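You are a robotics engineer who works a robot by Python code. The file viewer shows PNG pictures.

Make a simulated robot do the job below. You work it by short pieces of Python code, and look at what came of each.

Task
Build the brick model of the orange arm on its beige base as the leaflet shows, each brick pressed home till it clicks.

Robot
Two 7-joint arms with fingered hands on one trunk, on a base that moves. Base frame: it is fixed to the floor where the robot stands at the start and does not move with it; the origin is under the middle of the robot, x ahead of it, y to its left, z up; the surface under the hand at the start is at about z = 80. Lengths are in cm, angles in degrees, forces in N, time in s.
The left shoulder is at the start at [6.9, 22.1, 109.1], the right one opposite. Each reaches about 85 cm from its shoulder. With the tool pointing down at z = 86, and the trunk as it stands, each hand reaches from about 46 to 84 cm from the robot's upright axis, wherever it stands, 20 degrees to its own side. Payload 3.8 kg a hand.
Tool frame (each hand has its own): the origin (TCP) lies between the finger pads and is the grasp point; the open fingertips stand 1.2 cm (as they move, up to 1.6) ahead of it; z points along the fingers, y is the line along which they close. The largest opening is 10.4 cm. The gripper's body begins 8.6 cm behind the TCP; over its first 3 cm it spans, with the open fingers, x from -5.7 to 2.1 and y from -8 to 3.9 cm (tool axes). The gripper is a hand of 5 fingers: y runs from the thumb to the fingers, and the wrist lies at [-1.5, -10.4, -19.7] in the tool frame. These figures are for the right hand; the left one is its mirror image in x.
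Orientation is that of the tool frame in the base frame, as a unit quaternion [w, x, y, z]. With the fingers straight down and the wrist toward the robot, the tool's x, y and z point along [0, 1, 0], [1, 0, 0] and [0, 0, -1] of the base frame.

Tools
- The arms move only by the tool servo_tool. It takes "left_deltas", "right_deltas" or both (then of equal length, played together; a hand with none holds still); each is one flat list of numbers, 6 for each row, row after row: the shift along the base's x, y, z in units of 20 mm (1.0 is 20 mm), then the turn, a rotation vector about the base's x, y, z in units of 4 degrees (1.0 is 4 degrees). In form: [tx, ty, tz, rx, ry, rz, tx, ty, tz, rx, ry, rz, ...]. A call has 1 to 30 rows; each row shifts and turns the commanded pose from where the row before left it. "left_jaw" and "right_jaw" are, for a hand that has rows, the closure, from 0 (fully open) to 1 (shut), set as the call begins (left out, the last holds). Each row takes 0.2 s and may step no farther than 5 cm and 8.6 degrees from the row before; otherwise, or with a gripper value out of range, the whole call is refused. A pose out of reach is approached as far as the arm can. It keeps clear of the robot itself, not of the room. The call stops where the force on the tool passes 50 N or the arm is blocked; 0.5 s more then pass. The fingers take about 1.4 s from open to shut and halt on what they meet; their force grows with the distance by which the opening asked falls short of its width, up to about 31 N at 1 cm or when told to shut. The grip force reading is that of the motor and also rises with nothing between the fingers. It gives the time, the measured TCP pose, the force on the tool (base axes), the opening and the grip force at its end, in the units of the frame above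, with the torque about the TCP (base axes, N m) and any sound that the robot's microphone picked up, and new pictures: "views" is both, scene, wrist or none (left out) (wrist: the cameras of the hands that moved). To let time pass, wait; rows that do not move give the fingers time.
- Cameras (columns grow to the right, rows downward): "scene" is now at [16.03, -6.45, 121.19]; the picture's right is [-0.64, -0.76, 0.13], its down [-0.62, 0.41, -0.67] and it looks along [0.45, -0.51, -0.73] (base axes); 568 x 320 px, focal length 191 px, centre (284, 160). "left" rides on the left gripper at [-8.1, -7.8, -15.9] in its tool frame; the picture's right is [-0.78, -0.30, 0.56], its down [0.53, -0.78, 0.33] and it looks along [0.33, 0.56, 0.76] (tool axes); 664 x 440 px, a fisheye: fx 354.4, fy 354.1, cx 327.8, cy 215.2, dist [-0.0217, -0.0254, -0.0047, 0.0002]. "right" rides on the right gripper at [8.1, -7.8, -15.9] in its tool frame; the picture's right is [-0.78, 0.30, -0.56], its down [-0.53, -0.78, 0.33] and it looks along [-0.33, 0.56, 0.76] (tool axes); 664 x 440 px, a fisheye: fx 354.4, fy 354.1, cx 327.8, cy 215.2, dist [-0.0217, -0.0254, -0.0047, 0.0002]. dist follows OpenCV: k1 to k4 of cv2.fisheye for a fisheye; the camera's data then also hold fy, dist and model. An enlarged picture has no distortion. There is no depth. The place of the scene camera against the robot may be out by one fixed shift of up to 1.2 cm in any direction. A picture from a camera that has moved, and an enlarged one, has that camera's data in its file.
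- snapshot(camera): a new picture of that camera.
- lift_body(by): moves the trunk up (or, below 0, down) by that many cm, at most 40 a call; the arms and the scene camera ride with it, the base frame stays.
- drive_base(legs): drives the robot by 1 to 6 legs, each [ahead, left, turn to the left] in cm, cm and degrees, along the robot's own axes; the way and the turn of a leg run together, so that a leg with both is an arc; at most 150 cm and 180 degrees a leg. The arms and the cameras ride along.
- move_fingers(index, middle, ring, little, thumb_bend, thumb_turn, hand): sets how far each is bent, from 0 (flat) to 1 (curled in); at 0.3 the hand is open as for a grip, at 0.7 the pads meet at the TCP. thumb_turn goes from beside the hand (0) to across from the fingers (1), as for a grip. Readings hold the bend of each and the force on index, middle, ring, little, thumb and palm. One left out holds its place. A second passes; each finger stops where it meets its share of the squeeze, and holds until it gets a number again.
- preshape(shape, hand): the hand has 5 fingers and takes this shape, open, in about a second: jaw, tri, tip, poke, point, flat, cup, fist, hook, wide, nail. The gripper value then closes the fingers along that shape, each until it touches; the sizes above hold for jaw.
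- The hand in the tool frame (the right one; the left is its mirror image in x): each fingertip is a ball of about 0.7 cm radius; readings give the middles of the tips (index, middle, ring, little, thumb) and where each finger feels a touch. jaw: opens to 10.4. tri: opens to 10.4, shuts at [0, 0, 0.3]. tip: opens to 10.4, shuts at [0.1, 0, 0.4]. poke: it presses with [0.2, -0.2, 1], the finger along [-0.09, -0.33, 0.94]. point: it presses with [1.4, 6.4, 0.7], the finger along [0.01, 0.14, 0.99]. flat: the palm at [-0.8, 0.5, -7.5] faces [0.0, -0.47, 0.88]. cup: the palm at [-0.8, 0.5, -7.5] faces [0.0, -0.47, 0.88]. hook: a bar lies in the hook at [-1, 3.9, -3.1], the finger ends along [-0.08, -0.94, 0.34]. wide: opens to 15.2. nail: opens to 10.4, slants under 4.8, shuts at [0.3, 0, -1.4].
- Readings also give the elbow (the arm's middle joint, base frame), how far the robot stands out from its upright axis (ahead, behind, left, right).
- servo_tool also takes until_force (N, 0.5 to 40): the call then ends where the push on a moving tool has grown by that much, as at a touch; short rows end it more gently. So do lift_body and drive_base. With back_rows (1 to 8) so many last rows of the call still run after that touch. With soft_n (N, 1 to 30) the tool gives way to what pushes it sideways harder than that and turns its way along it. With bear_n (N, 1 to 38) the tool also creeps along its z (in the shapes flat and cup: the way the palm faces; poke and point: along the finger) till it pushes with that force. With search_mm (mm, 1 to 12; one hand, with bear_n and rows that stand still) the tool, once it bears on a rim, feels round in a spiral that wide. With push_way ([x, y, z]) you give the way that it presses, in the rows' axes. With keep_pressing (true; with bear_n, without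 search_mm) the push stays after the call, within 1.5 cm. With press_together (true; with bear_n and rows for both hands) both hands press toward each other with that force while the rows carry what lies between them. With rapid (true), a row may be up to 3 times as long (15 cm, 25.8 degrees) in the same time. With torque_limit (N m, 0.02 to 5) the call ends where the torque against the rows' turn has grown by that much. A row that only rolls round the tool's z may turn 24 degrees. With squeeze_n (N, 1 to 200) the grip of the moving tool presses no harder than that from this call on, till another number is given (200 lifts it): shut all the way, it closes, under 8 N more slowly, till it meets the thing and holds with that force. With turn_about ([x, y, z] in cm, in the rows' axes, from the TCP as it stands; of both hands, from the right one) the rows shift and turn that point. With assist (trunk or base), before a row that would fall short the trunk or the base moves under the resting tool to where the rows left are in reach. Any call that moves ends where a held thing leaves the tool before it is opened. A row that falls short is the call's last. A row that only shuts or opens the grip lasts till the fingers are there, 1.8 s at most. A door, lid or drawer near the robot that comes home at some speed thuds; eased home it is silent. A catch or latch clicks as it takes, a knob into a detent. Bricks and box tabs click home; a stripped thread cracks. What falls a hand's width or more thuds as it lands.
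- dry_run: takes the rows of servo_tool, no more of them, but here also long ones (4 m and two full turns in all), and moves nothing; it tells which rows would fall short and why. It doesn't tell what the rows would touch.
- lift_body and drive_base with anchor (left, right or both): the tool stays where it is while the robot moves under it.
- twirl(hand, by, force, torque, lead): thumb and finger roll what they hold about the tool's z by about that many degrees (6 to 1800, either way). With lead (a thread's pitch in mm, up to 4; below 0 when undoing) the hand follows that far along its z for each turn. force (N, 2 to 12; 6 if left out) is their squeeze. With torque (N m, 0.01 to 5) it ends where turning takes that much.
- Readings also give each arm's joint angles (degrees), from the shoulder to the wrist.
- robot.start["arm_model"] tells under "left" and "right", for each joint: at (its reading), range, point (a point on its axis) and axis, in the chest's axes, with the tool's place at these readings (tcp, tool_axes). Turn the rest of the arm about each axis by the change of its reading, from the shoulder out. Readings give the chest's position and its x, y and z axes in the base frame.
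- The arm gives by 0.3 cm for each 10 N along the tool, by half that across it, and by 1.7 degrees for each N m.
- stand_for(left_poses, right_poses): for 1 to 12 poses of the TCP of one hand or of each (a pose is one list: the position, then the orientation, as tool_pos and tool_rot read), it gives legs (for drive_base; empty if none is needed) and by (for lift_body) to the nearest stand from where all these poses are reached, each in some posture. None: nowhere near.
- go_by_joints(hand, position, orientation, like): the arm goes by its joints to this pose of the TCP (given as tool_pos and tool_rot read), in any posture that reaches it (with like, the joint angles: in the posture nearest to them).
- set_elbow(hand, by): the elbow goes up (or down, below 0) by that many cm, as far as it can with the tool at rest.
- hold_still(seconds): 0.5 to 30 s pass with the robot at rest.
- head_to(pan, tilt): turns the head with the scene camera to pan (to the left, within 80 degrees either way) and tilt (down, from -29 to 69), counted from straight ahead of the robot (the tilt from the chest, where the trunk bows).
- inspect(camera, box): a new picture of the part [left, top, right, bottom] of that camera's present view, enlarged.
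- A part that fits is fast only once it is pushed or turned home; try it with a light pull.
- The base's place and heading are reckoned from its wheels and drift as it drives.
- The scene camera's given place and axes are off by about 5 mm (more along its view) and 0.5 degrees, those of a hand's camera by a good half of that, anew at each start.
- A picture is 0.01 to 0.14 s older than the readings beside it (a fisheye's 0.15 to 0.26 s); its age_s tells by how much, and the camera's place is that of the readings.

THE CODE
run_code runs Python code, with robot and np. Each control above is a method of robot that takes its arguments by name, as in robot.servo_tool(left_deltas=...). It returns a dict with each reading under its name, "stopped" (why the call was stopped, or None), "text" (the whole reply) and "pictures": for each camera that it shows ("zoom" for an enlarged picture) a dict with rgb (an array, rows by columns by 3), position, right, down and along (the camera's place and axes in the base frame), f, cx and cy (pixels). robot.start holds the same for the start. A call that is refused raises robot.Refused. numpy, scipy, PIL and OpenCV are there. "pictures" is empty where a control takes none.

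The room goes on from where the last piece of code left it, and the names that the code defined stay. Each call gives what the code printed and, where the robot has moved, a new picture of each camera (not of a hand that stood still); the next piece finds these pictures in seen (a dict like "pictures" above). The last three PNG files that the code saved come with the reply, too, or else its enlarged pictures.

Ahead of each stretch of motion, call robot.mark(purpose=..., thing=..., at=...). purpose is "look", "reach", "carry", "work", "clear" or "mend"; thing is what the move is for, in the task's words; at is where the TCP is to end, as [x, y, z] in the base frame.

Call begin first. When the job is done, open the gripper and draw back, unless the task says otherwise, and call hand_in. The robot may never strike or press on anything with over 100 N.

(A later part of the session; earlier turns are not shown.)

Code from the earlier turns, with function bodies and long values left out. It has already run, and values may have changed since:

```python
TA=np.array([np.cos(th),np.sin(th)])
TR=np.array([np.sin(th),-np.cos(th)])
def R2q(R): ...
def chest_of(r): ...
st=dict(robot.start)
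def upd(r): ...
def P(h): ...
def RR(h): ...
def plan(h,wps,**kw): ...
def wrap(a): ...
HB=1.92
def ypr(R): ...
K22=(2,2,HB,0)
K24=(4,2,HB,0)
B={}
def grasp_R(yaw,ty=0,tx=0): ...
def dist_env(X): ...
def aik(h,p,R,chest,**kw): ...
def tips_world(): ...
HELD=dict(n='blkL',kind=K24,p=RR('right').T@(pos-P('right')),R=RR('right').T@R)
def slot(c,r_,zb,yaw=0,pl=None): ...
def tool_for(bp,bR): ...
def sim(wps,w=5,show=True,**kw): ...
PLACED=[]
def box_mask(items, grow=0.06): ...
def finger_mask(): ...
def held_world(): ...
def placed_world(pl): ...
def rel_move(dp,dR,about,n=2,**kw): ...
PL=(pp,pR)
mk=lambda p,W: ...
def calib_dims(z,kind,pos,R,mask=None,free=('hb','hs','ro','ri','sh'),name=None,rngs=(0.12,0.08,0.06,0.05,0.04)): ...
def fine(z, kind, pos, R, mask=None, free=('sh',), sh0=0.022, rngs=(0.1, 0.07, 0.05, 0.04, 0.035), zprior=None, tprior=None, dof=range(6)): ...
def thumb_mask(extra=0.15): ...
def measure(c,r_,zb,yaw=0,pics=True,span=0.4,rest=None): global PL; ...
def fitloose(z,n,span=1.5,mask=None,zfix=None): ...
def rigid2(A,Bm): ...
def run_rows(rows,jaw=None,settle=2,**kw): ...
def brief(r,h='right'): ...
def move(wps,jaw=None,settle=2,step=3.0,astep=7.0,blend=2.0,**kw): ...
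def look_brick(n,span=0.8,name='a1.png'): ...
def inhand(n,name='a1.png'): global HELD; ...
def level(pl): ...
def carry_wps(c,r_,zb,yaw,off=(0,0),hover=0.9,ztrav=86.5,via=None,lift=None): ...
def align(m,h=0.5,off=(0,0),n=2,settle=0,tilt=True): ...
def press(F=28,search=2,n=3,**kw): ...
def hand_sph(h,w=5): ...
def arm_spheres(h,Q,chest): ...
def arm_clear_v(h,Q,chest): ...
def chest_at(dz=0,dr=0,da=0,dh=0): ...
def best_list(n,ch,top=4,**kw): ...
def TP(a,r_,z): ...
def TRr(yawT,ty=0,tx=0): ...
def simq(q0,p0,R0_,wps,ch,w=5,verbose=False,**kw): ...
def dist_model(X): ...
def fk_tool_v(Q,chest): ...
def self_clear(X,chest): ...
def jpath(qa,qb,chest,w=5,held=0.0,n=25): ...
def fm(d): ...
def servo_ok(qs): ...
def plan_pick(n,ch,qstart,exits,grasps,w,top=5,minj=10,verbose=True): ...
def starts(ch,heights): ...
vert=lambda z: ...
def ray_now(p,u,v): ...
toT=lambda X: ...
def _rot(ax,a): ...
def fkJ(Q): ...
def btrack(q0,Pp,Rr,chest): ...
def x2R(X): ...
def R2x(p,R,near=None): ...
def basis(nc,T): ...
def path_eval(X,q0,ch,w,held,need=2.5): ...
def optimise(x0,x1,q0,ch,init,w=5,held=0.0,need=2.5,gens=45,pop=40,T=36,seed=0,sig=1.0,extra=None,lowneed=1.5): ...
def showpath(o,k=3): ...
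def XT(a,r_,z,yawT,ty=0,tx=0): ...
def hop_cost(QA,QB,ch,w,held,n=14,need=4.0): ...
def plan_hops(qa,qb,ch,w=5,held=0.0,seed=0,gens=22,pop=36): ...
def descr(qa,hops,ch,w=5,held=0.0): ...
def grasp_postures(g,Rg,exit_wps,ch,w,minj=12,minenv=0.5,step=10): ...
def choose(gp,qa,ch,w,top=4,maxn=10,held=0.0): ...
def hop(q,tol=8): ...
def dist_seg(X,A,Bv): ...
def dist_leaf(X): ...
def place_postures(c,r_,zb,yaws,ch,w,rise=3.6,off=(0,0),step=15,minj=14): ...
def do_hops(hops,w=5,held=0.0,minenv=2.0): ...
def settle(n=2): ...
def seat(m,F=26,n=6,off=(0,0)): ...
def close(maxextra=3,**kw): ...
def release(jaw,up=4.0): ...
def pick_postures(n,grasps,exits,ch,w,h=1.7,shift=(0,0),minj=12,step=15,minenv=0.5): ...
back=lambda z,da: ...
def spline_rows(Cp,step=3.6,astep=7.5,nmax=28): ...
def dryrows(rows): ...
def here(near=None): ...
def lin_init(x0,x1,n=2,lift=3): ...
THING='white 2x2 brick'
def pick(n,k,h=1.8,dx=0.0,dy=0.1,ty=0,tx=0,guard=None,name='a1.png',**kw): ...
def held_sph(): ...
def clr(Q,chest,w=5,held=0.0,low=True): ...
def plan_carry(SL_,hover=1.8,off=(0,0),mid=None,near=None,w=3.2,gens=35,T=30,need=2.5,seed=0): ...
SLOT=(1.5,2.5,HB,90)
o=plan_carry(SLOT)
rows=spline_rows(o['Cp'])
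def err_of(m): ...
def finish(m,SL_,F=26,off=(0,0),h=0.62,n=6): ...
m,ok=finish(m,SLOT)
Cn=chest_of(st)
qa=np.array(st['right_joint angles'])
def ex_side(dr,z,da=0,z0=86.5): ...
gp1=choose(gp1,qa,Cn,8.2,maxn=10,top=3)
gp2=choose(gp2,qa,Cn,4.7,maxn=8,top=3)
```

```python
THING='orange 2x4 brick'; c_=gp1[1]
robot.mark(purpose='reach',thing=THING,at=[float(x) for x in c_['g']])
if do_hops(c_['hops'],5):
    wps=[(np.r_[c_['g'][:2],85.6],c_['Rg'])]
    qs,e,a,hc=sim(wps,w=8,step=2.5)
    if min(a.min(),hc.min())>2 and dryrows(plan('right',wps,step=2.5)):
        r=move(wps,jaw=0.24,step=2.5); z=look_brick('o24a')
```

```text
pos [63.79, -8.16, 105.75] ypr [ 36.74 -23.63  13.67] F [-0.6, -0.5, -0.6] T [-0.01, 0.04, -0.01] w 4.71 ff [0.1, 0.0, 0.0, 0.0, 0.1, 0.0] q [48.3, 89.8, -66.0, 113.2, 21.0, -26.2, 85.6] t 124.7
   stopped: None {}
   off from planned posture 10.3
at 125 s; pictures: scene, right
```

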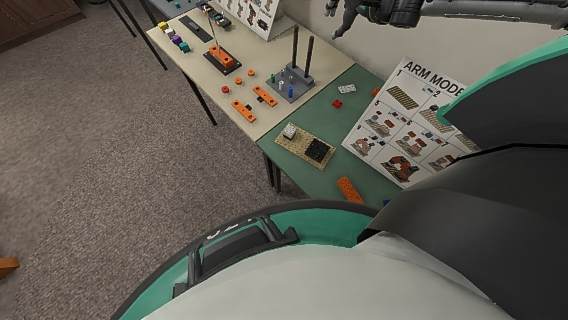

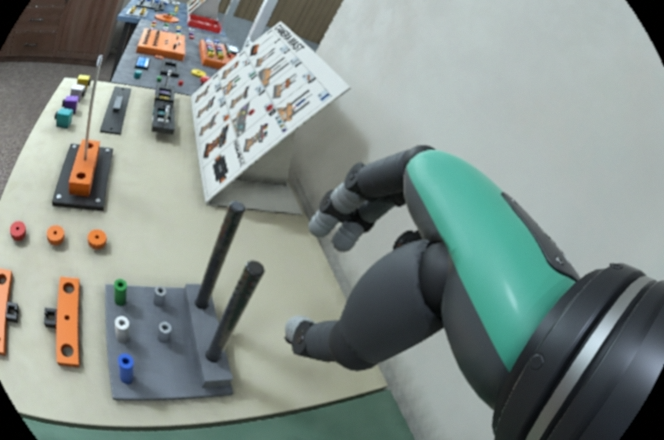

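```python
def hop(q,tol=25):
    Cn=chest_of(st); p,R=fk_tool_v(np.array(q)[None],Cn)
    r=upd(robot.go_by_joints(hand='right',position=[float(x) for x in p[0]],orientation=R2q(R[0]),like=[float(x) for x in q])); brief(r)
    d=np.abs(np.array(r['right_joint angles'])-q).max(); print('   off from planned posture %.1f'%d)
    return (not r['stopped']) and d<tol
descr(np.array(st['right_joint angles']),c_['hops'][1:],chest_of(st))
if do_hops(c_['hops'][1:],5,minenv=3):
    wps=[(np.r_[c_['g'][:2],85.6],c_['Rg'])]
    qs,e,a,hc=sim(wps,w=8,step=2.5)
    if min(a.min(),hc.min())>2 and dryrows(plan('right',wps,step=2.5)):
        r=move(wps,jaw=0.24,step=2.5); z=look_brick('o24a')
```

```text
-> [ 60.  64. -83.  43. -45.  46. 111.] [49.8  6.4 90.1] [94.  0. -0.] env 3.2 envmid 3.8 low 6.4 self 27.9 dev 7.0 sink 0.0 dq 72.1 L 29.1 tilt 33.3
pos [76.22, -20.43, 90.07] ypr [73.9  -0.23  0.03] F [0.0, 0.4, -0.4] T [-0.01, -0.03, 0.0] w 4.72 ff [0.0, 0.0, 0.1, 0.0, 0.0, 0.1] q [59.8, 63.9, -81.5, 42.5, -46.3, 46.1, 111.1] t 127.2
   stopped: None {}
   off from planned posture 1.6
sim rows 6 err 0.01 jm 42 maxstep 5 arm clr 3.2 hand clr 3.1 self True qend [ 41.  77. -78.  54. -27.  41.  94.]
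6 rows: every row is in reach
pos [72.0, -31.93, 85.58] ypr [73.9  -0.1   0.13] F [0.6, -0.3, 0.3] T [0.02, 0.01, -0.01] w 7.92 ff [0.1, 0.1, 0.0, 0.1, 0.0, 0.0] q [40.6, 78.1, -77.2, 55.0, -27.3, 40.4, 94.0] t 128.9
   stopped: None {'right_mean force': [0.17, -0.04, -0.24]}
o24a [ 72.12 -32.02  79.88] moved [ 0.08 -0.23 -0.16] yaw 73.72 was 73.8 {'n': 516, 'N': 522, 'mad': 0.0048, 'sh': 0.028, 's': 0.74}
at 129 s; pictures: scene, right, a1.png
```

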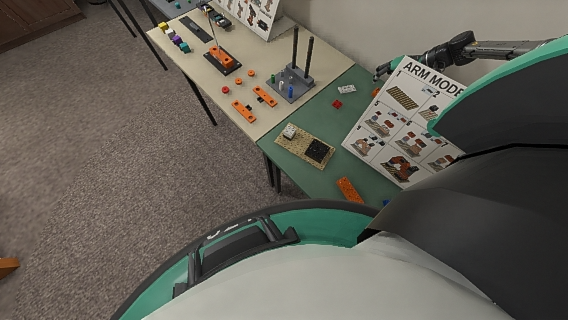

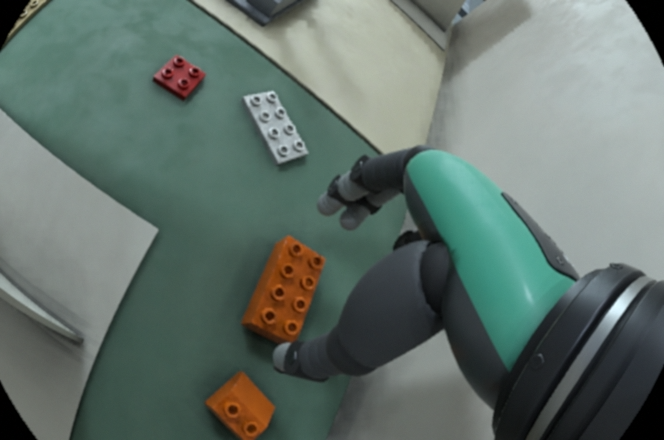

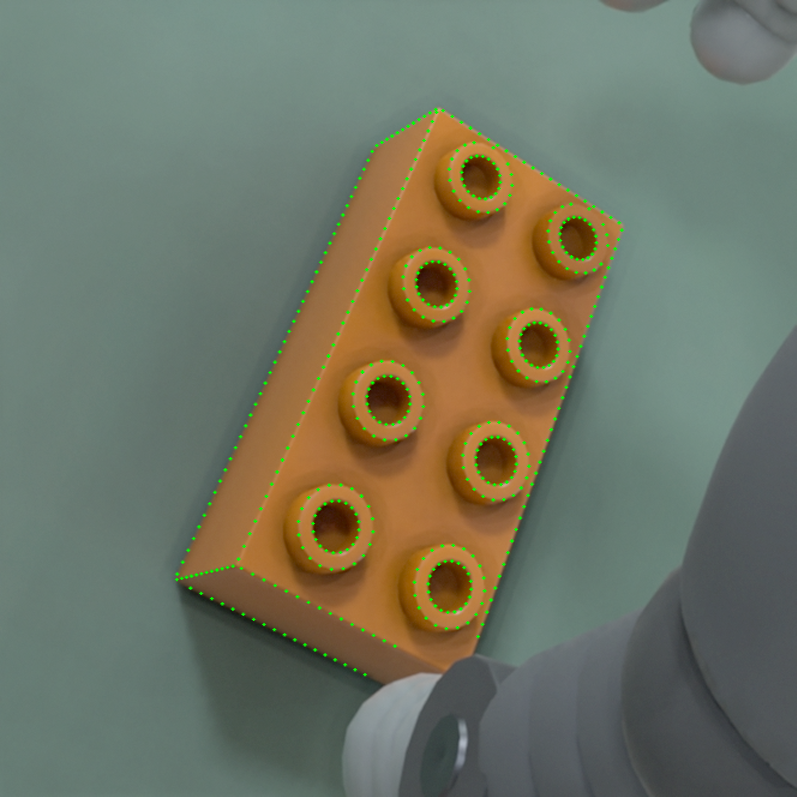

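```python
ok=pick('o24a',0,h=1.8,dy=0.15)
Cn=chest_of(st); p0,R0_=P('right'),RR('right')
ex=[(np.r_[p0[:2],86],R0_),(np.r_[p0[:2]-11*TR,91],R0_)]
qs,e,a,hc=sim(ex,w=6.4,step=2.5); qa=qs[-1]
gp=place_postures(8.5,2.5,HB,[180,0],Cn,6.4,rise=2.6); print(len(gp))
gp=choose(gp,qa,Cn,6.4,maxn=10,held=1,top=3)
```

```text
sim rows 2 err 0.00 jm 41 maxstep 6 arm clr 2.7 hand clr 3.3 self True qend [ 38.  70. -76.  43. -23.  43.  88.]
pos [72.12, -31.87, 81.64] ypr [73.32  0.18 -0.37] F [0.2, -1.1, -0.2] T [-0.01, 0.01, 0.01] w 7.92 ff [0.0, 0.0, 0.1, 0.0, 0.0, 0.0] q [38.0, 71.0, -76.3, 45.5, -24.4, 41.2, 89.2] t 130.0
   stopped: None {}
pos [72.1, -31.89, 81.65] ypr [73.32  0.18 -0.37] F [0.1, -0.3, 0.7] T [-0.02, -0.02, 0.01] w 5.06 ff [14.8, 14.8, 0.0, 0.0, 29.5, 0.0] q [38.0, 71.0, -76.3, 45.6, -24.5, 41.0, 89.2] t 131.7
   stopped: None {'right_mean force': [0.08, -0.17, 0.19], 'right_touch': [[0.82, 3.26, 0.43], [-0.9, 3.23, 0.47], None, None, [-0.03, -3.16, 0.35]]}
in hand [ 0.13 -0.1   1.66] world [ 71.96 -31.95  79.99] [73.11 -0.06 -0.25] {'n': 420, 'N': 457, 'mad': 0.004, 'sh': 0.026} tips [[0.82, 3.66, 0.37], [-0.86, 3.64, 0.45], [-2.44, -0.7, -6.09], [-3.6, -0.73, -6.7], [-0.02, -3.57, 0.33]]
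sim rows 8 err 0.01 jm 46 maxstep 6 arm clr 3.3 hand clr 2.7 self True qend [ 59.  68. -80.  48. -49.  45. 114.]
14
s -3.3 c 3.4 env 5.8 mj 22 yaw 0 toolT -77 [  72.   48. -113.  101.  -95.   91.   26.]
   -> [ 107.   79. -101.   90.  -51.   90.   70.] [ 28.5   8.2 114.6] [187. -16.   4.] env 3.3 envmid 3.6 low 6.9 self 28.2 dev 4.6 sink 0.0 dq 48.2 L 33.6 tilt 16.4
   -> [  75.   50. -112.  105.  -93.   93.   27.] [13.6 17.5 86.8] [-78.  -0.   0.] env 6.8 envmid 6.8 low 2.1 self 19.7 dev 2.9 sink 0.0 dq 43.1 L 33.6 tilt 16.4
s -2.7 c 3.4 env 5.8 mj 15 yaw 0 toolT -77 [  87.   41. -132.  101.  -84.   80.   26.]
   -> [ 117.   72. -113.   83.  -53.   87.   57.] [ 31.7   4.6 114.9] [198. -20.  14.] env 3.3 envmid 3.7 low 6.9 self 28.2 dev 4.2 sink 0.0 dq 58.3 L 31.6 tilt 24.2
   -> [  90.   44. -131.  105.  -83.   82.   27.] [13.6 17.5 86.8] [-78.  -0.   0.] env 6.9 envmid 6.9 low 2.1 self 19.7 dev 3.8 sink 0.0 dq 30.5 L 36.9 tilt 24.2
s -2.0 c 4.0 env 6.4 mj 15 yaw 180 toolT 102 [ -35.   16.   14.  125. -137.   61.  141.]
   -> [ 42.  82. -31.  95. -63.  79. 164.] [ 27.4   7.9 115.5] [102.  24.   5.] env 3.3 envmid 3.7 low 6.9 self 28.2 dev 4.0 sink 0.0 dq 50.3 L 34.6 tilt 24.9
   -> [ -35.   16.   15.  129. -137.   65.  143.] [13.8 17.3 86.8] [102.  -0.   0.] env 6.9 envmid 7.3 low 2.1 self 9.6 dev 10.2 sink 0.0 dq 77.1 L 40.8 tilt 24.6
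at 132 s; pictures: scene, right, a1.png
```

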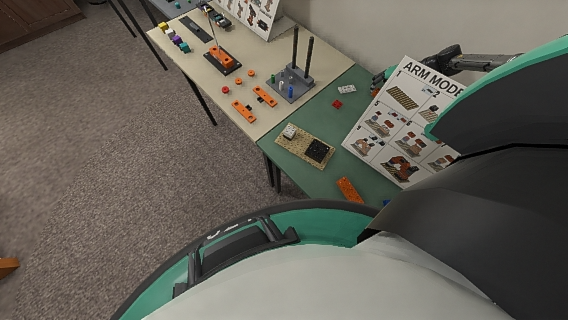

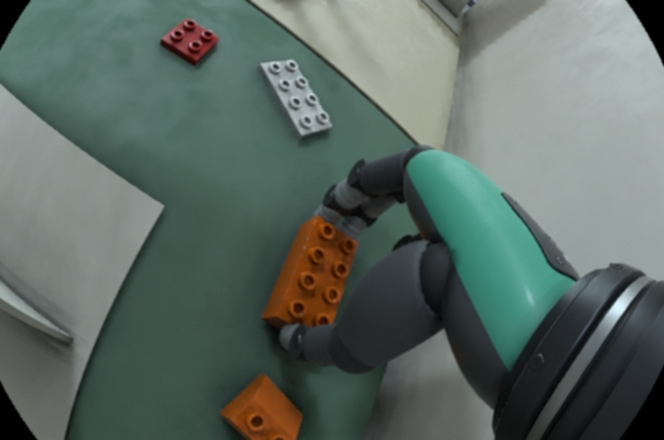

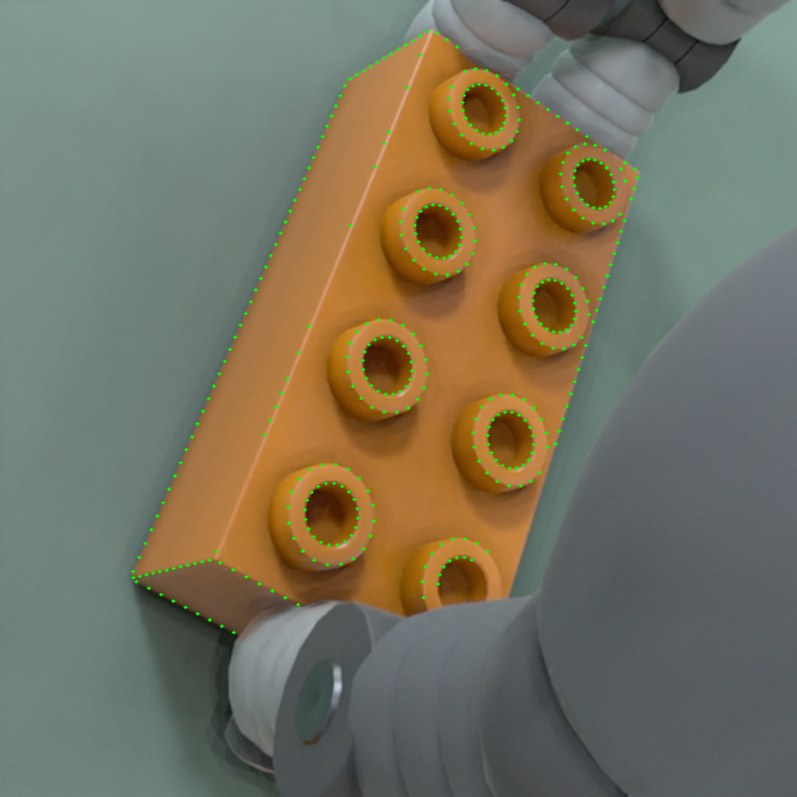

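```python
gq=place_postures(8.5,2.5,HB,[180],Cn,6.4,rise=2.6,minj=9,step=12); print(len(gq))
gq=choose(gq,qa,Cn,6.4,maxn=12,held=1,top=3)
```

```text
12
s -2.4 c 3.6 env 6.4 mj 15 yaw 180 toolT 102 [  47.   86. -101.  125.    6.  -21.   60.]
   -> [ 80.  70. -81.  75. -50.  45. 110.] [ 34.6  -8.1 111.8] [119. -13. -19.] env 3.3 envmid 3.7 low 6.9 self 28.2 dev 2.2 sink 0.0 dq 27.7 L 30.5 tilt 22.9
   -> [  50.   90. -101.  129.   14.  -22.   52.] [13.8 17.3 86.8] [102.  -0.   0.] env 4.3 envmid 4.3 low 2.1 self 13.0 dev 6.0 sink 0.0 dq 66.5 L 43.7 tilt 29.8
s -2.0 c 4.0 env 6.4 mj 15 yaw 180 toolT 102 [ -34.   13.   15.  125. -138.   63.  139.]
   -> [ 39.  80. -29.  92. -63.  78. 166.] [ 28.6   7.2 114.3] [98. 27.  6.] env 3.3 envmid 3.7 low 6.9 self 28.2 dev 3.8 sink 0.0 dq 52.3 L 32.8 tilt 27.7
   -> [ -34.   13.   16.  129. -138.   66.  141.] [13.8 17.3 86.8] [102.  -0.   0.] env 6.9 envmid 7.3 low 2.1 self 8.3 dev 10.2 sink 0.0 dq 74.6 L 40.8 tilt 27.7
s -1.9 c 4.0 env 6.4 mj 15 yaw 180 toolT 102 [ -37.   24.   11.  125. -136.   56.  147.]
   -> [ 40.  86. -28.  98. -62.  80. 165.] [ 27.4   9.9 116.5] [102.  23.   8.] env 3.3 envmid 3.7 low 6.9 self 28.2 dev 4.0 sink 0.0 dq 51.6 L 35.4 tilt 24.5
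   -> [ -37.   24.   13.  129. -135.   60.  149.] [13.8 17.3 86.8] [102.  -0.   0.] env 6.9 envmid 7.7 low 2.1 self 13.0 dev 8.5 sink 0.0 dq 77.2 L 39.6 tilt 24.1
at 132 s; pictures: none, as the robot has not moved
```

```python
c_=gq[0]; SLOT=(8.5,2.5,HB,180)
robot.mark(purpose='carry',thing=THING,at=[float(x) for x in c_['tp']])
r=move(ex,settle=0,step=2.5)
if not r['stopped'] and do_hops(c_['hops'],6.4,1):
    settle(1); m=measure(*SLOT)
```

```text
pos [76.01, -21.56, 91.07] ypr [73.32  0.19 -0.26] F [-0.1, 0.4, -0.5] T [0.0, 0.02, -0.01] w 5.01 ff [14.6, 14.7, 0.1, 0.0, 29.3, 0.0] q [58.5, 67.5, -78.9, 47.4, -49.7, 45.8, 114.3] t 133.7
   stopped: None {'right_touch': [[0.78, 3.2, 0.4], [-0.87, 3.21, 0.34], None, None, [0.0, -3.2, 0.31]]}
pos [67.07, -1.55, 111.6] ypr [103.58 -18.6  -13.48] F [0.3, 0.8, -0.3] T [0.0, 0.01, -0.04] w 4.99 ff [14.3, 14.6, 0.0, 0.0, 29.0, 0.0] q [78.6, 69.9, -77.6, 76.0, -53.0, 45.8, 112.7] t 135.2
   stopped: None {'right_touch': [[0.8, 3.2, 0.43], [-0.87, 3.21, 0.35], None, None, [0.03, -3.22, 0.36]]}
   off from planned posture 3.3
Traceback (most recent call last):
  File "code91", line 5, in <module>
    if not r['stopped'] and do_hops(c_['hops'],6.4,1):
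                            ~~~~~~~^^^^^^^^^^^^^^^^^^
  File "code75", line 6, in do_hops
    if not hop(q): return False
           ~~~^^^
  File "code88", line 4, in hop
    r=upd(robot.go_by_joints(hand='right',position=[float(x) for x in p[0]],orientation=R2q(R[0]),like=[float(x) for x in q])); brief(r)
          ~~~~~~~~~~~~~~~~~~^^^^^^^^^^^^^^^^^^^^^^^^^^^^^^^^^^^^^^^^^^^^^^^^^^^^^^^^^^^^^^^^^^^^^^^^^^^^^^^^^^^^^^^^^^^^^^^^^
Refused: it found no way there; nothing moved
at 135 s; pictures: scene, right
```

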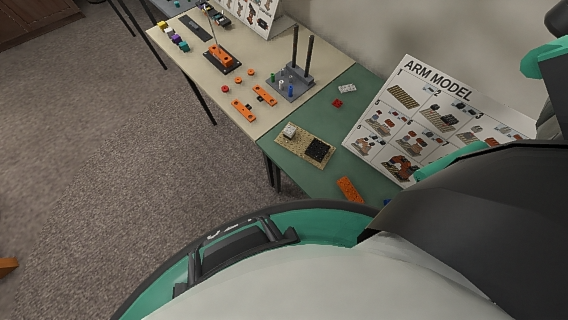

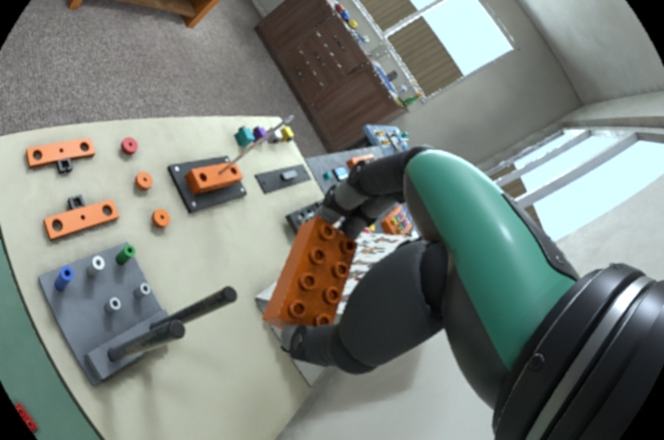

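```python
qa=np.array(st['right_joint angles']); Cn=chest_of(st); tp,tR=c_['tp']+[0,0,2.6],c_['tR']
Q=aik('right',tp,tR,Cn,phis=np.arange(0,360,8),margin=10); L=[]
for q in Q:
    j=jpath(qa,q,Cn,6.4,1,n=30)
    if j['env']>2.5 and j['low']>1 and j['dev']<18: L.append((q,j)); print(q.round(),fm(j))
```

```text
[-52.  83.   4. 130.  26. -24.  36.] env 3.2 envmid 3.2 low 2.1 self 13.0 dev 5.8 sink 0.0 dq 130.2 L 44.3 tilt 36.3
[-49.  75.   4. 130.  34. -28.  22.] env 5.0 envmid 5.0 low 2.1 self 13.0 dev 7.7 sink 0.0 dq 127.5 L 46.2 tilt 39.8
[-47.  68.   5. 130.  39. -32.  11.] env 5.9 envmid 5.9 low 2.1 self 13.0 dev 9.7 sink 0.0 dq 125.7 L 48.4 tilt 42.9
[-45.  60.   6. 130.  43. -36.   2.] env 6.6 envmid 6.6 low 2.1 self 13.0 dev 11.6 sink 0.0 dq 124.1 L 51.0 tilt 45.6
[-44.  53.   7. 130.  45. -41.  -6.] env 6.9 envmid 7.2 low 2.1 self 13.0 dev 13.4 sink 0.0 dq 122.5 L 53.7 tilt 48.0
[-42.  45.   9. 130.  46. -46. -13.] env 6.9 envmid 6.9 low 2.0 self 13.0 dev 15.2 sink 0.0 dq 125.6 L 56.6 tilt 50.3
[-41.  38.  10. 130.  46. -51. -19.] env 6.8 envmid 6.8 low 1.8 self 13.0 dev 17.0 sink 0.0 dq 132.0 L 59.5 tilt 52.5
[ -41.   38.   10.  130. -134.   51.  161.] env 5.0 envmid 5.0 low 1.3 self 13.0 dev 14.1 sink 0.0 dq 119.3 L 53.3 tilt 22.8
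[ -39.   30.   12.  130. -135.   56.  155.] env 5.6 envmid 5.6 low 1.5 self 13.0 dev 16.4 sink 0.0 dq 117.5 L 56.1 tilt 22.8
[-18.  91. -33. 130.  15. -22.  52.] env 3.0 envmid 3.0 low 2.1 self 13.0 dev 5.2 sink 0.0 dq 96.3 L 43.5 tilt 31.9
at 135 s; pictures: none, as the robot has not moved
```

```python
x0=here(); x1=R2x(c_['tp']+[0,0,1.8],tR,x0[3]); cpt=x1+[0,0,4,0,0,0]
o=optimise(x0,x1,qa,Cn,[x0+(cpt-x0)*0.35,x0+(cpt-x0)*0.7,cpt],w=6.4,held=1,gens=40,T=30,sig=0.8); showpath(o,4); dryrows(spline_rows(o['Cp']))
```

```text
cost 6.39 L 50 env 4.5 self 13.0 mj 2 q6 20 err 0.35 qend [ -42.   48.    7.  129. -135.   43.  170.]
    [ 34.7  -8.2 111.6] [119. -13. -19.] [ 78.  70. -78.  75. -52.  46. 111.] env 9.1 low 26.3
    [ 28.6  -2.7 102.5] [121. -18. -10.] [ 74.  79. -87.  99. -74.  30. 128.] env 4.5 low 17.5
    [23.9 -1.5 95.3] [123. -20.  -5.] [  71.   76.  -94.  105. -100.   22.  149.] env 6.6 low 10.5
    [20.7 -1.9 90.3] [124. -20.  -4.] [  61.   70.  -90.  103. -117.   20.  164.] env 8.6 low 5.5
    [19.2 -1.3 87.6] [122. -18.  -5.] [  44.   67.  -74.  102. -125.   22.  167.] env 8.2 low 2.9
    [19.   1.7 87. ] [116. -15.  -6.] [  18.   67.  -48.  107. -129.   25.  169.] env 7.8 low 2.2
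    [18.2  7.2 87. ] [110. -10.  -6.] [ -14.   62.  -16.  116. -133.   32.  170.] env 7.4 low 2.4
    [15.1 15.  86.4] [103.  -2.  -2.] [ -38.   51.    4.  126. -134.   41.  170.] env 6.3 low 1.6
    [13.8 17.3 86. ] [102.  -0.   0.] [ -42.   48.    7.  129. -135.   43.  170.] env 6.5 low 1.3
16 rows: every row is in reach
at 135 s; pictures: scene
```

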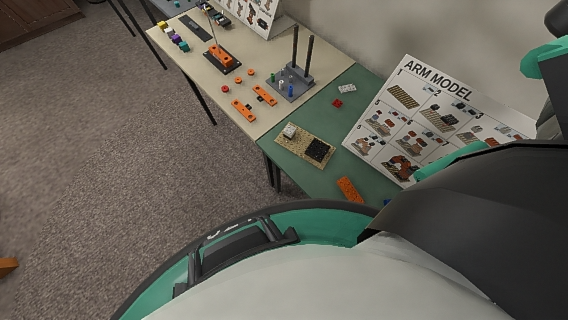

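```python
def try_hop(cands_):
    for q in cands_:
        try: return hop(q)
        except robot.Refused as e: print('refused',q.round(),e)
    return False
if try_hop([L[1][0],L[2][0],L[3][0]]):
    settle(1); m=measure(*SLOT)
```

```text
refused [-49.  75.   4. 130.  34. -28.  22.] it found no way there; nothing moved
refused [-47.  68.   5. 130.  39. -32.  11.] it found no way there; nothing moved
refused [-45.  60.   6. 130.  43. -36.   2.] it found no way there; nothing moved
at 135 s; pictures: scene
```

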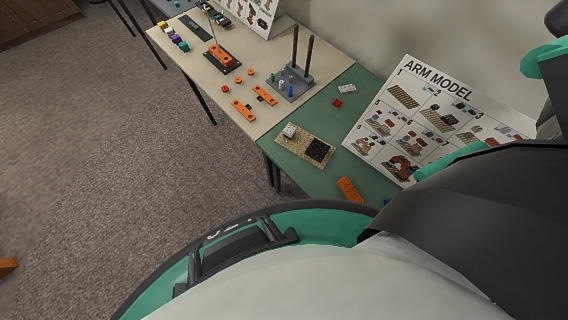

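```python
Q=aik('right',c_['tp']+[0,0,4.6],tR,Cn,phis=np.arange(0,360,8),margin=8); L=[]
for q in Q:
    j=jpath(qa,q,Cn,6.4,1,n=30)
    if j['env']>3.5 and j['low']>1 and j['dev']<15 and q[5]<0: L.append((q,j)); print(q.round(),fm(j))
L.sort(key=lambda t:t[1]['dq'])
if try_hop([l[0] for l in L[:3]]):
    settle(1); m=measure(*SLOT)
```

```text
[-57.  75.  15. 133.  38. -30.  20.] env 5.4 envmid 5.4 low 4.1 self 12.9 dev 7.8 sink 0.0 dq 135.8 L 45.4 tilt 41.6
[-52.  67.  12. 133.  42. -34.  10.] env 6.4 envmid 6.4 low 4.1 self 12.9 dev 9.9 sink 0.0 dq 130.4 L 47.8 tilt 44.4
[-48.  60.  11. 133.  45. -39.   1.] env 7.1 envmid 7.1 low 4.0 self 12.9 dev 11.9 sink 0.0 dq 127.0 L 50.5 tilt 46.9
[-46.  52.  11. 133.  47. -44.  -6.] env 7.2 envmid 7.2 low 3.8 self 12.9 dev 13.7 sink 0.0 dq 124.3 L 53.3 tilt 49.2
[ 36.  93. -84. 133.  21. -23.  47.] env 5.1 envmid 5.1 low 4.1 self 12.9 dev 5.8 sink 0.0 dq 73.8 L 42.8 tilt 32.4
refused [ 36.  93. -84. 133.  21. -23.  47.] it found no way there; nothing moved
refused [-46.  52.  11. 133.  47. -44.  -6.] it found no way there; nothing moved
refused [-48.  60.  11. 133.  45. -39.   1.] it found no way there; nothing moved
at 135 s; pictures: scene
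```

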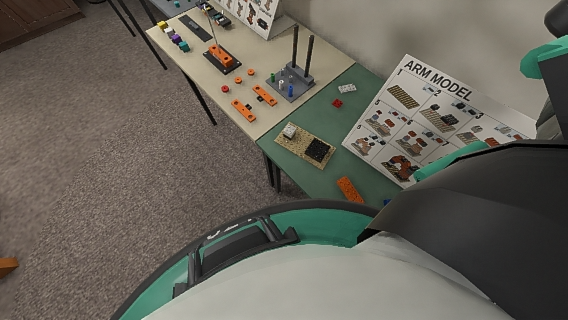

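```python
Q=aik('right',c_['tp']+[0,0,3.4],tR,Cn,phis=np.arange(0,360,6),margin=8); L=[]
for q in Q:
    j=jpath(qa,q,Cn,6.4,1,n=30)
    if j['env']>3.5 and j['low']>1 and j['dev']<19 and q[5]>0: L.append((q,j)); print(q.round(),fm(j))
L.sort(key=lambda t:abs(t[0][6]-155))
if try_hop([l[0] for l in L[:2]]):
    settle(1); m=measure(*SLOT)
```

```text
[ -41.   40.   11.  131. -134.   51.  163.] env 5.0 envmid 5.0 low 1.9 self 12.9 dev 13.7 sink 0.0 dq 120.0 L 52.5 tilt 22.8
[ -40.   34.   12.  131. -134.   55.  158.] env 5.4 envmid 5.4 low 2.0 self 12.9 dev 15.4 sink 0.0 dq 118.6 L 54.6 tilt 22.8
[ -39.   28.   13.  131. -135.   58.  154.] env 5.8 envmid 5.8 low 2.4 self 12.9 dev 17.1 sink 0.0 dq 117.1 L 56.7 tilt 22.8
[ -37.   23.   14.  131. -136.   62.  149.] env 6.2 envmid 6.2 low 2.6 self 12.7 dev 18.8 sink 0.0 dq 115.6 L 58.8 tilt 22.8
[-56. 136. -10. 131. 138.  35. -38.] env 3.6 envmid 3.6 low 2.9 self 12.9 dev 7.2 sink 0.0 dq 190.9 L 45.9 tilt 46.2
pos [38.63, -18.23, 87.58] ypr [82.2   0.11 -0.01] F [0.3, 0.0, -1.1] T [-0.02, 0.0, 0.01] w 4.86 ff [14.3, 15.5, 0.0, 0.0, 29.8, 0.0] q [-37.6, 26.0, 13.5, 131.1, -134.8, 60.0, 151.9] t 139.3
   stopped: None {'right_touch': [[0.8, 3.16, 0.36], [-0.86, 3.15, 0.39], None, None, [-0.16, -3.16, 0.36]]}
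   off from planned posture 2.5
held {'n': 440, 'N': 461, 'mad': 0.0034, 'sh': 0.032} in hand [0.03 0.05 1.85] shift [-0.1   0.15  0.18] [0.75 0.03 0.08] | plate [ 39.11 -13.53  79.93] [-97.69   0.     0.07] {'n': 1169, 'N': 1339, 'mad': 0.0064, 'sh': 0.021} 0.3
ERROR plate axes [-0.13  0.12  3.24] ypr [ 0.44 -0.03 -0.26]
at 140 s; pictures: scene, right, a1.png
```

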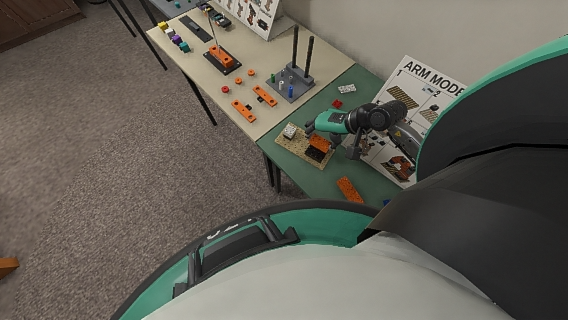

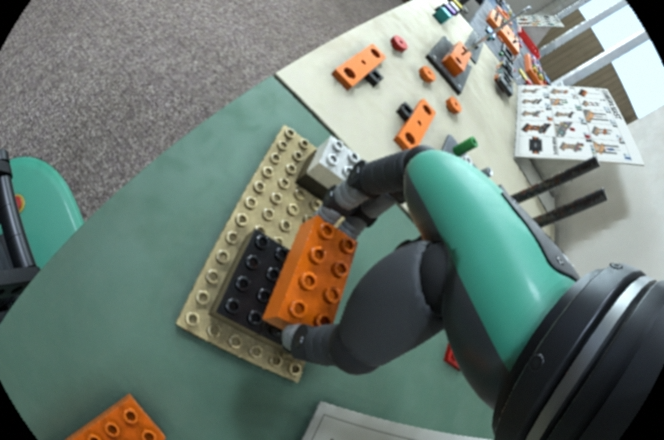

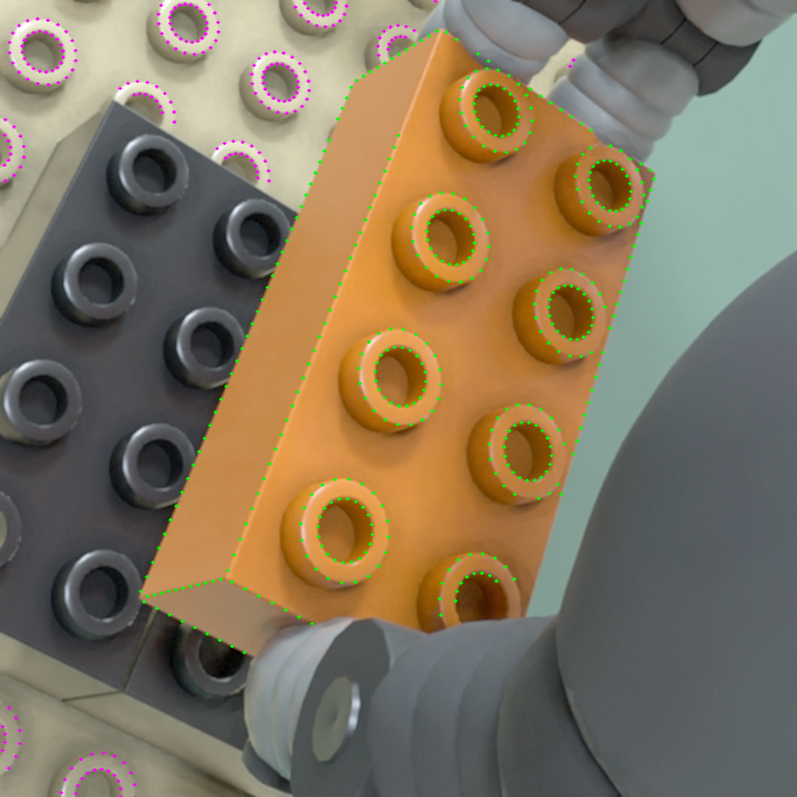

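```python
m,ok=finish(m,SLOT,F=28,n=7); print('CLICK' if ok else 'no click')
```

```text
pos [38.47, -18.43, 84.88] ypr [81.62  0.55 -0.27] F [0.9, 0.7, -1.0] T [0.0, -0.02, 0.01] w 4.86 ff [14.7, 15.1, 0.1, 0.1, 29.9, 0.0] q [-37.4, 24.5, 11.2, 127.5, -137.0, 57.0, 150.1] t 141.2
   stopped: None {'right_mean force': [0.29, 0.18, 0.0], 'right_touch': [[0.8, 3.21, 0.37], [-0.96, 3.18, 0.35], None, None, [0.05, -3.17, 0.33]]}
held {'n': 448, 'N': 462, 'mad': 0.0036, 'sh': 0.028} in hand [ 0.11 -0.09  1.76] shift [ 0.08 -0.15 -0.09] [-0.13  0.26 -0.05] | plate [ 39.11 -13.74  79.91] [-97.87  -0.12   0.13] {'n': 1149, 'N': 1302, 'mad': 0.0066, 'sh': 0.024} 0.33
ERROR plate axes [ 0.05 -0.08  0.64] ypr [-0.1  -0.48 -0.01]
pos [38.6, -18.36, 84.81] ypr [81.74 -0.26 -0.44] F [-0.3, 0.4, 0.6] T [0.01, 0.01, 0.03] w 4.86 ff [15.1, 14.5, 0.0, 0.0, 29.6, 0.0] q [-37.6, 24.4, 11.4, 127.0, -136.2, 55.9, 149.1] t 141.8
   stopped: None {'right_touch': [[0.81, 3.17, 0.42], [-0.92, 3.26, 0.48], None, None, [-0.02, -3.21, 0.34]]}
pos [38.57, -18.23, 83.97] ypr [81.74 -0.4  -0.78] F [-1.0, -3.8, 26.8] T [-0.17, 0.02, -0.02] w 4.92 ff [14.5, 14.6, 0.0, 0.1, 32.3, 0.0] q [-37.1, 23.9, 10.7, 125.6, -136.6, 54.9, 148.2] t 143.4
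   stopped: None {'right_mean force': [-0.82, -2.84, 19.17], 'right_touch': [[0.87, 3.17, 0.47], [-0.88, 3.08, 0.3], None, None, [0.07, -3.25, 0.29]], 'heard': 'click'}
held {'n': 429, 'N': 442, 'mad': 0.0036, 'sh': 0.028} in hand [ 0.09 -0.22  1.42] shift [-0.02 -0.13 -0.33] [-0.78  0.44  0.44] | plate [ 39.19 -13.68  79.99] [-98.58   0.02   0.17] {'n': 1150, 'N': 1295, 'mad': 0.0065, 'sh': 0.022} 0.34
ERROR plate axes [ 0.    0.01 -0.  ] ypr [-0.05 -0.11  0.01]
CLICK
at 143 s; pictures: scene, right, a1.png
```

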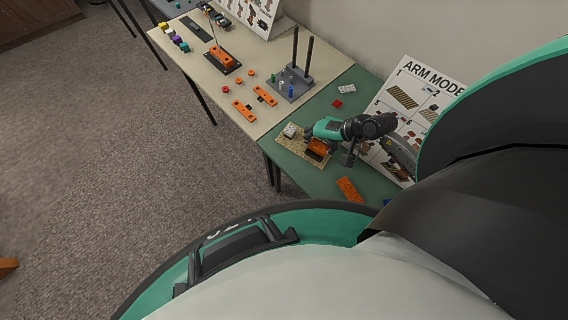

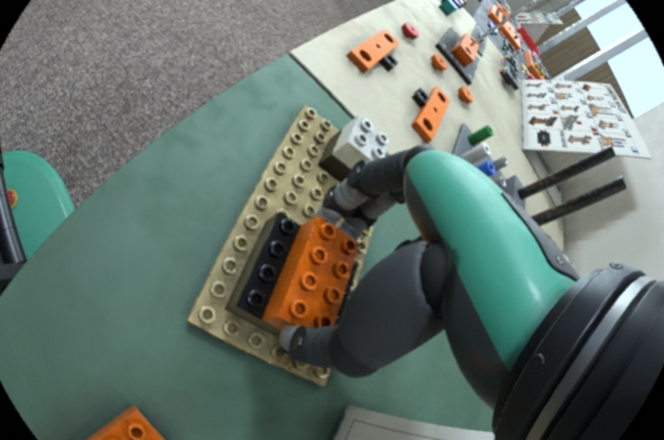

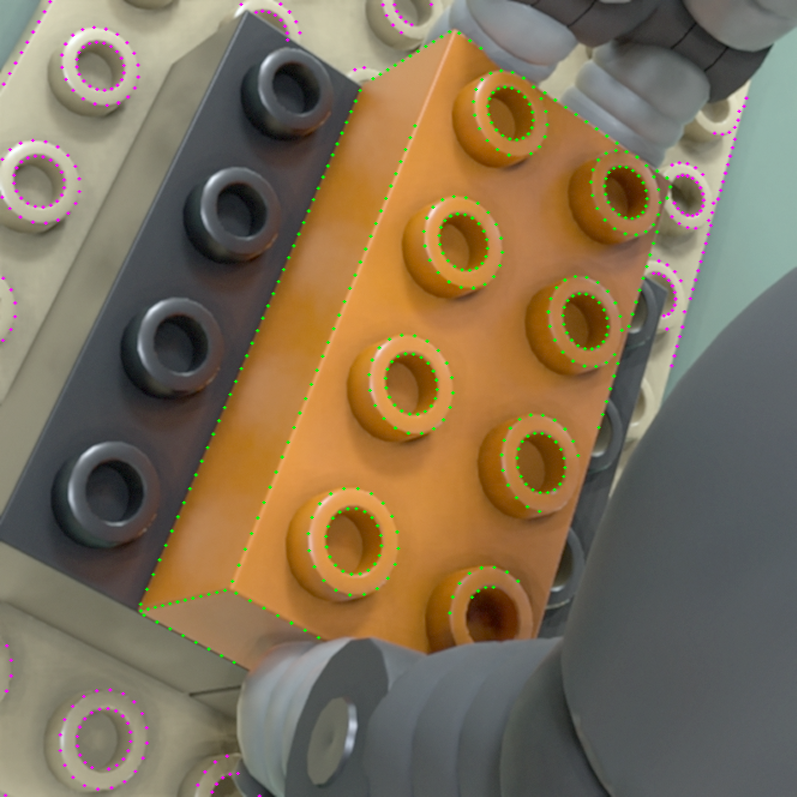

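```python
PLACED.append((K24,8.5,2.5,HB,0))
r=release(0.27,up=3.5)
Cn=chest_of(st); qa=np.array(st['right_joint angles'])
def servo_try(x1,w=5,held=0,quiet=False,lift=1.5,gens=18):
    x0=here(); out=[]
    for wrapk in (0,-360,360):
        x=x1.copy(); x[3]=x0[3]+wrap(x1[3]-x0[3])+wrapk
        if abs(x[3]-x0[3])>200: continue
        print('  servo to yawT %d (turn %d):'%(wrap(x[3]+20),x[3]-x0[3]),end=' ')
        out.append(optimise(x0,x,np.array(st['right_joint angles']),chest_of(st),lin_init(x0,x,2,lift),w=w,held=held,gens=gens,pop=28,T=24,sig=0.6))
    return min(out,key=lambda o:o['c'])
b=B['blue']; ob=[servo_try(np.r_[b['pos']+[0,0,5.7],b['yaw']+90*k,0,0]) for k in range(4)]
b=B['wpl']; ow=[servo_try(np.r_[b['pos']+[0,0,5],b['yaw']+90*k,0,0],w=8) for k in (0,1)]
gp=pick_postures('blue',[(k,0,0) for k in range(4)],[vert(85.8)],Cn,4.8,minj=14); gp=choose(gp,qa,Cn,7.4,maxn=8,top=2)
```

```text
pos [38.49, -18.37, 87.37] ypr [81.74 -0.26 -0.44] F [0.0, -0.1, 0.0] T [0.02, 0.0, -0.03] w 7.49 ff [0.0, 0.1, 0.0, 0.0, 0.0, 0.0] q [-38.1, 24.0, 13.7, 131.4, -136.1, 59.9, 150.8] t 144.9
   stopped: None {}
  servo to yawT 48 (turn -52): cost 12.25 L 29 env 2.8 self 1.2 mj 0 q6 45 err 2.49 qend [ -66.  -23.   46.  133. -116.   45.  133.]
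  servo to yawT 138 (turn 37): cost 2.81 L 48 env 5.2 self 7.1 mj 13 q6 59 err 0.38 qend [ -53.   -0.   53.  120. -105.   97.   67.]
  servo to yawT -131 (turn 127): cost 4.75 L 41 env 2.8 self 12.7 mj 7 q6 59 err 0.32 qend [ -59.   34.   27.  127. -123.  108.   25.]
  servo to yawT -41 (turn -142): cost 52.10 L 30 env 2.7 self -3.4 mj 0 q6 10 err 18.13 qend [-63. -22.  17. 143. -32. -76.  93.]
  servo to yawT -29 (turn -131): cost 62.29 L 56 env -1.9 self 2.5 mj 0 q6 10 err 14.92 qend [ 109.   -0.  147.   81. -164.  -10.   94.]
  servo to yawT 60 (turn -41): cost 32.22 L 38 env -3.1 self 10.8 mj 10 q6 59 err 0.11 qend [   8.   23.   23.   79. -151.   60.  162.]
6 postures
s -3.3 c 3.5 env 3.3 mj 23 k1 yawT 138 ty0 tx0 exit0 [  37.  106. -121.  114.    8.   26.    6.]
   -> [ -6.  93. -36. 128. -75.  65.  83.] [11.3 32.2 90.6] [195.  11.   1.] env 8.2 envmid 9.3 low 1.7 self 9.9 dev 8.8 sink 0.0 dq 69.1 L 27.1 tilt 10.9
   -> [  31.  115. -114.  121.    2.   27.   12.] [16.5 45.2 85.8] [139.   0.   0.] env 4.5 envmid 5.1 low 2.2 self 8.7 dev 4.4 sink 0.0 dq 77.9 L 18.4 tilt 16.4
s -3.2 c 3.6 env 3.3 mj 23 k1 yawT 138 ty0 tx0 exit0 [-14. 104. -79. 114.  38.  31. -17.]
   -> [-42. 121.  -1. 128. -41.  45.  56.] [ 9.  25.5 93.7] [-157.   -2.   -3.] env 8.2 envmid 8.4 low 1.7 self 11.9 dev 2.4 sink 0.0 dq 96.6 L 12.9 tilt 6.0
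   -> [-14. 112. -81. 121.  40.  33. -18.] [16.5 45.2 85.8] [139.  -0.   0.] env 4.5 envmid 4.8 low 2.2 self 11.3 dev 1.1 sink 0.0 dq 81.0 L 22.9 tilt 14.0
at 145 s; pictures: scene, right
```

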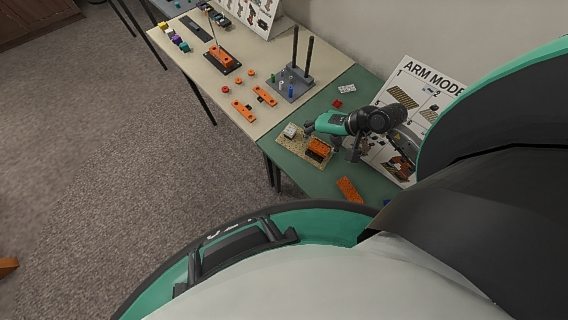

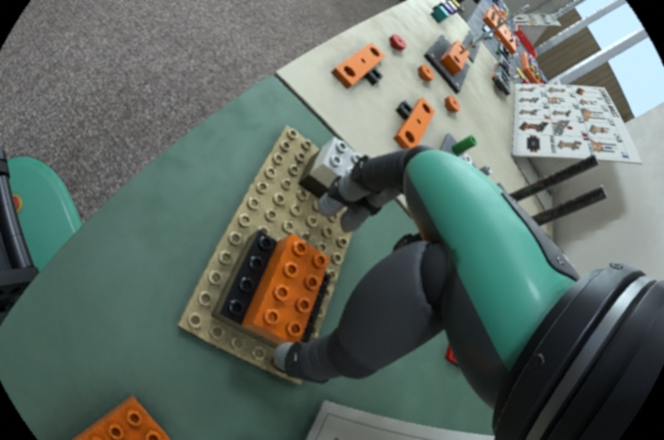

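```python
showpath(ob[1],4)
b=B['blue']; x0=here(); x1=np.r_[b['pos']+[0,0,5.7],b['yaw']+90,0,0]
def evalcp(Cp,w=5,held=0,T=24):
    X=basis(len(Cp),T)@Cp; Q,err,env,low,sc,mj=path_eval(X[None],np.array(st['right_joint angles']),chest_of(st),w,held)
    o=dict(Cp=Cp,X=X,Q=Q[0],env=env[0],low=low[0],mj=mj[0]); print('env %.1f self %.1f mj %.0f q6 %.0f err %.2f'%(env.min(),sc.min(),mj.min(),np.abs(Q[...,5]).min(),err.max()),Q[0,-1].round()); return o
o=evalcp(np.array([x0]+lin_init(x0,x1,2,0.3)+[x1]),w=6); showpath(o,4); dryrows(spline_rows(o['Cp']))
```

```text
[13.7 17.5 87.4] [102.  -0.  -0.] [ -39.   24.   14.  131. -135.   59.  150.] env 7.8 low 1.3
    [16.5 17.1 93.8] [103.   0.   3.] [ -32.   29.   22.  135. -129.   75.  155.] env 8.8 low 7.5
    [19.  19.3 99.3] [107.   1.   5.] [ -31.   33.   33.  138. -116.   85.  153.] env 8.6 low 13.1
    [ 20.7  23.8 102.3] [112.   2.   4.] [ -36.   31.   47.  138. -104.   92.  143.] env 8.6 low 16.2
    [ 21.   30.2 101.3] [120.   2.   3.] [-44.  23.  57. 138. -95.  96. 125.] env 8.4 low 16.9
    [19.4 38.3 94.9] [130.   1.   1.] [-51.   9.  58. 132. -97.  99.  96.] env 7.3 low 11.2
    [16.5 45.2 85.6] [139.   0.   0.] [ -53.   -0.   53.  120. -105.   97.   67.] env 5.2 low 2.0
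env 4.9 self 10.4 mj 6 q6 57 err 0.04 [-60.   5.  49. 120. -99.  89.  69.]
    [13.7 17.5 87.4] [102.  -0.  -0.] [ -39.   24.   14.  131. -135.   59.  150.] env 7.8 low 1.3
    [14.2 22.3 87.2] [108.  -0.  -0.] [ -49.   25.   21.  132. -123.   57.  137.] env 6.5 low 1.1
    [14.7 27.1 87. ] [115.  -0.  -0.] [ -55.   22.   29.  132. -113.   60.  120.] env 6.4 low 2.3
    [15.2 32.  86.7] [121.  -0.  -0.] [ -58.   15.   35.  130. -106.   68.  104.] env 6.3 low 3.1
    [15.7 36.8 86.3] [127.  -0.  -0.] [ -59.   10.   41.  128. -102.   76.   90.] env 5.9 low 2.7
    [16.2 41.6 86. ] [134.  -0.  -0.] [ -60.    7.   46.  124. -100.   84.   78.] env 5.3 low 2.3
    [16.5 45.2 85.6] [139.   0.   0.] [-60.   5.  49. 120. -99.  89.  69.] env 4.9 low 2.0
10 rows: every row is in reach
at 145 s; pictures: scene
```

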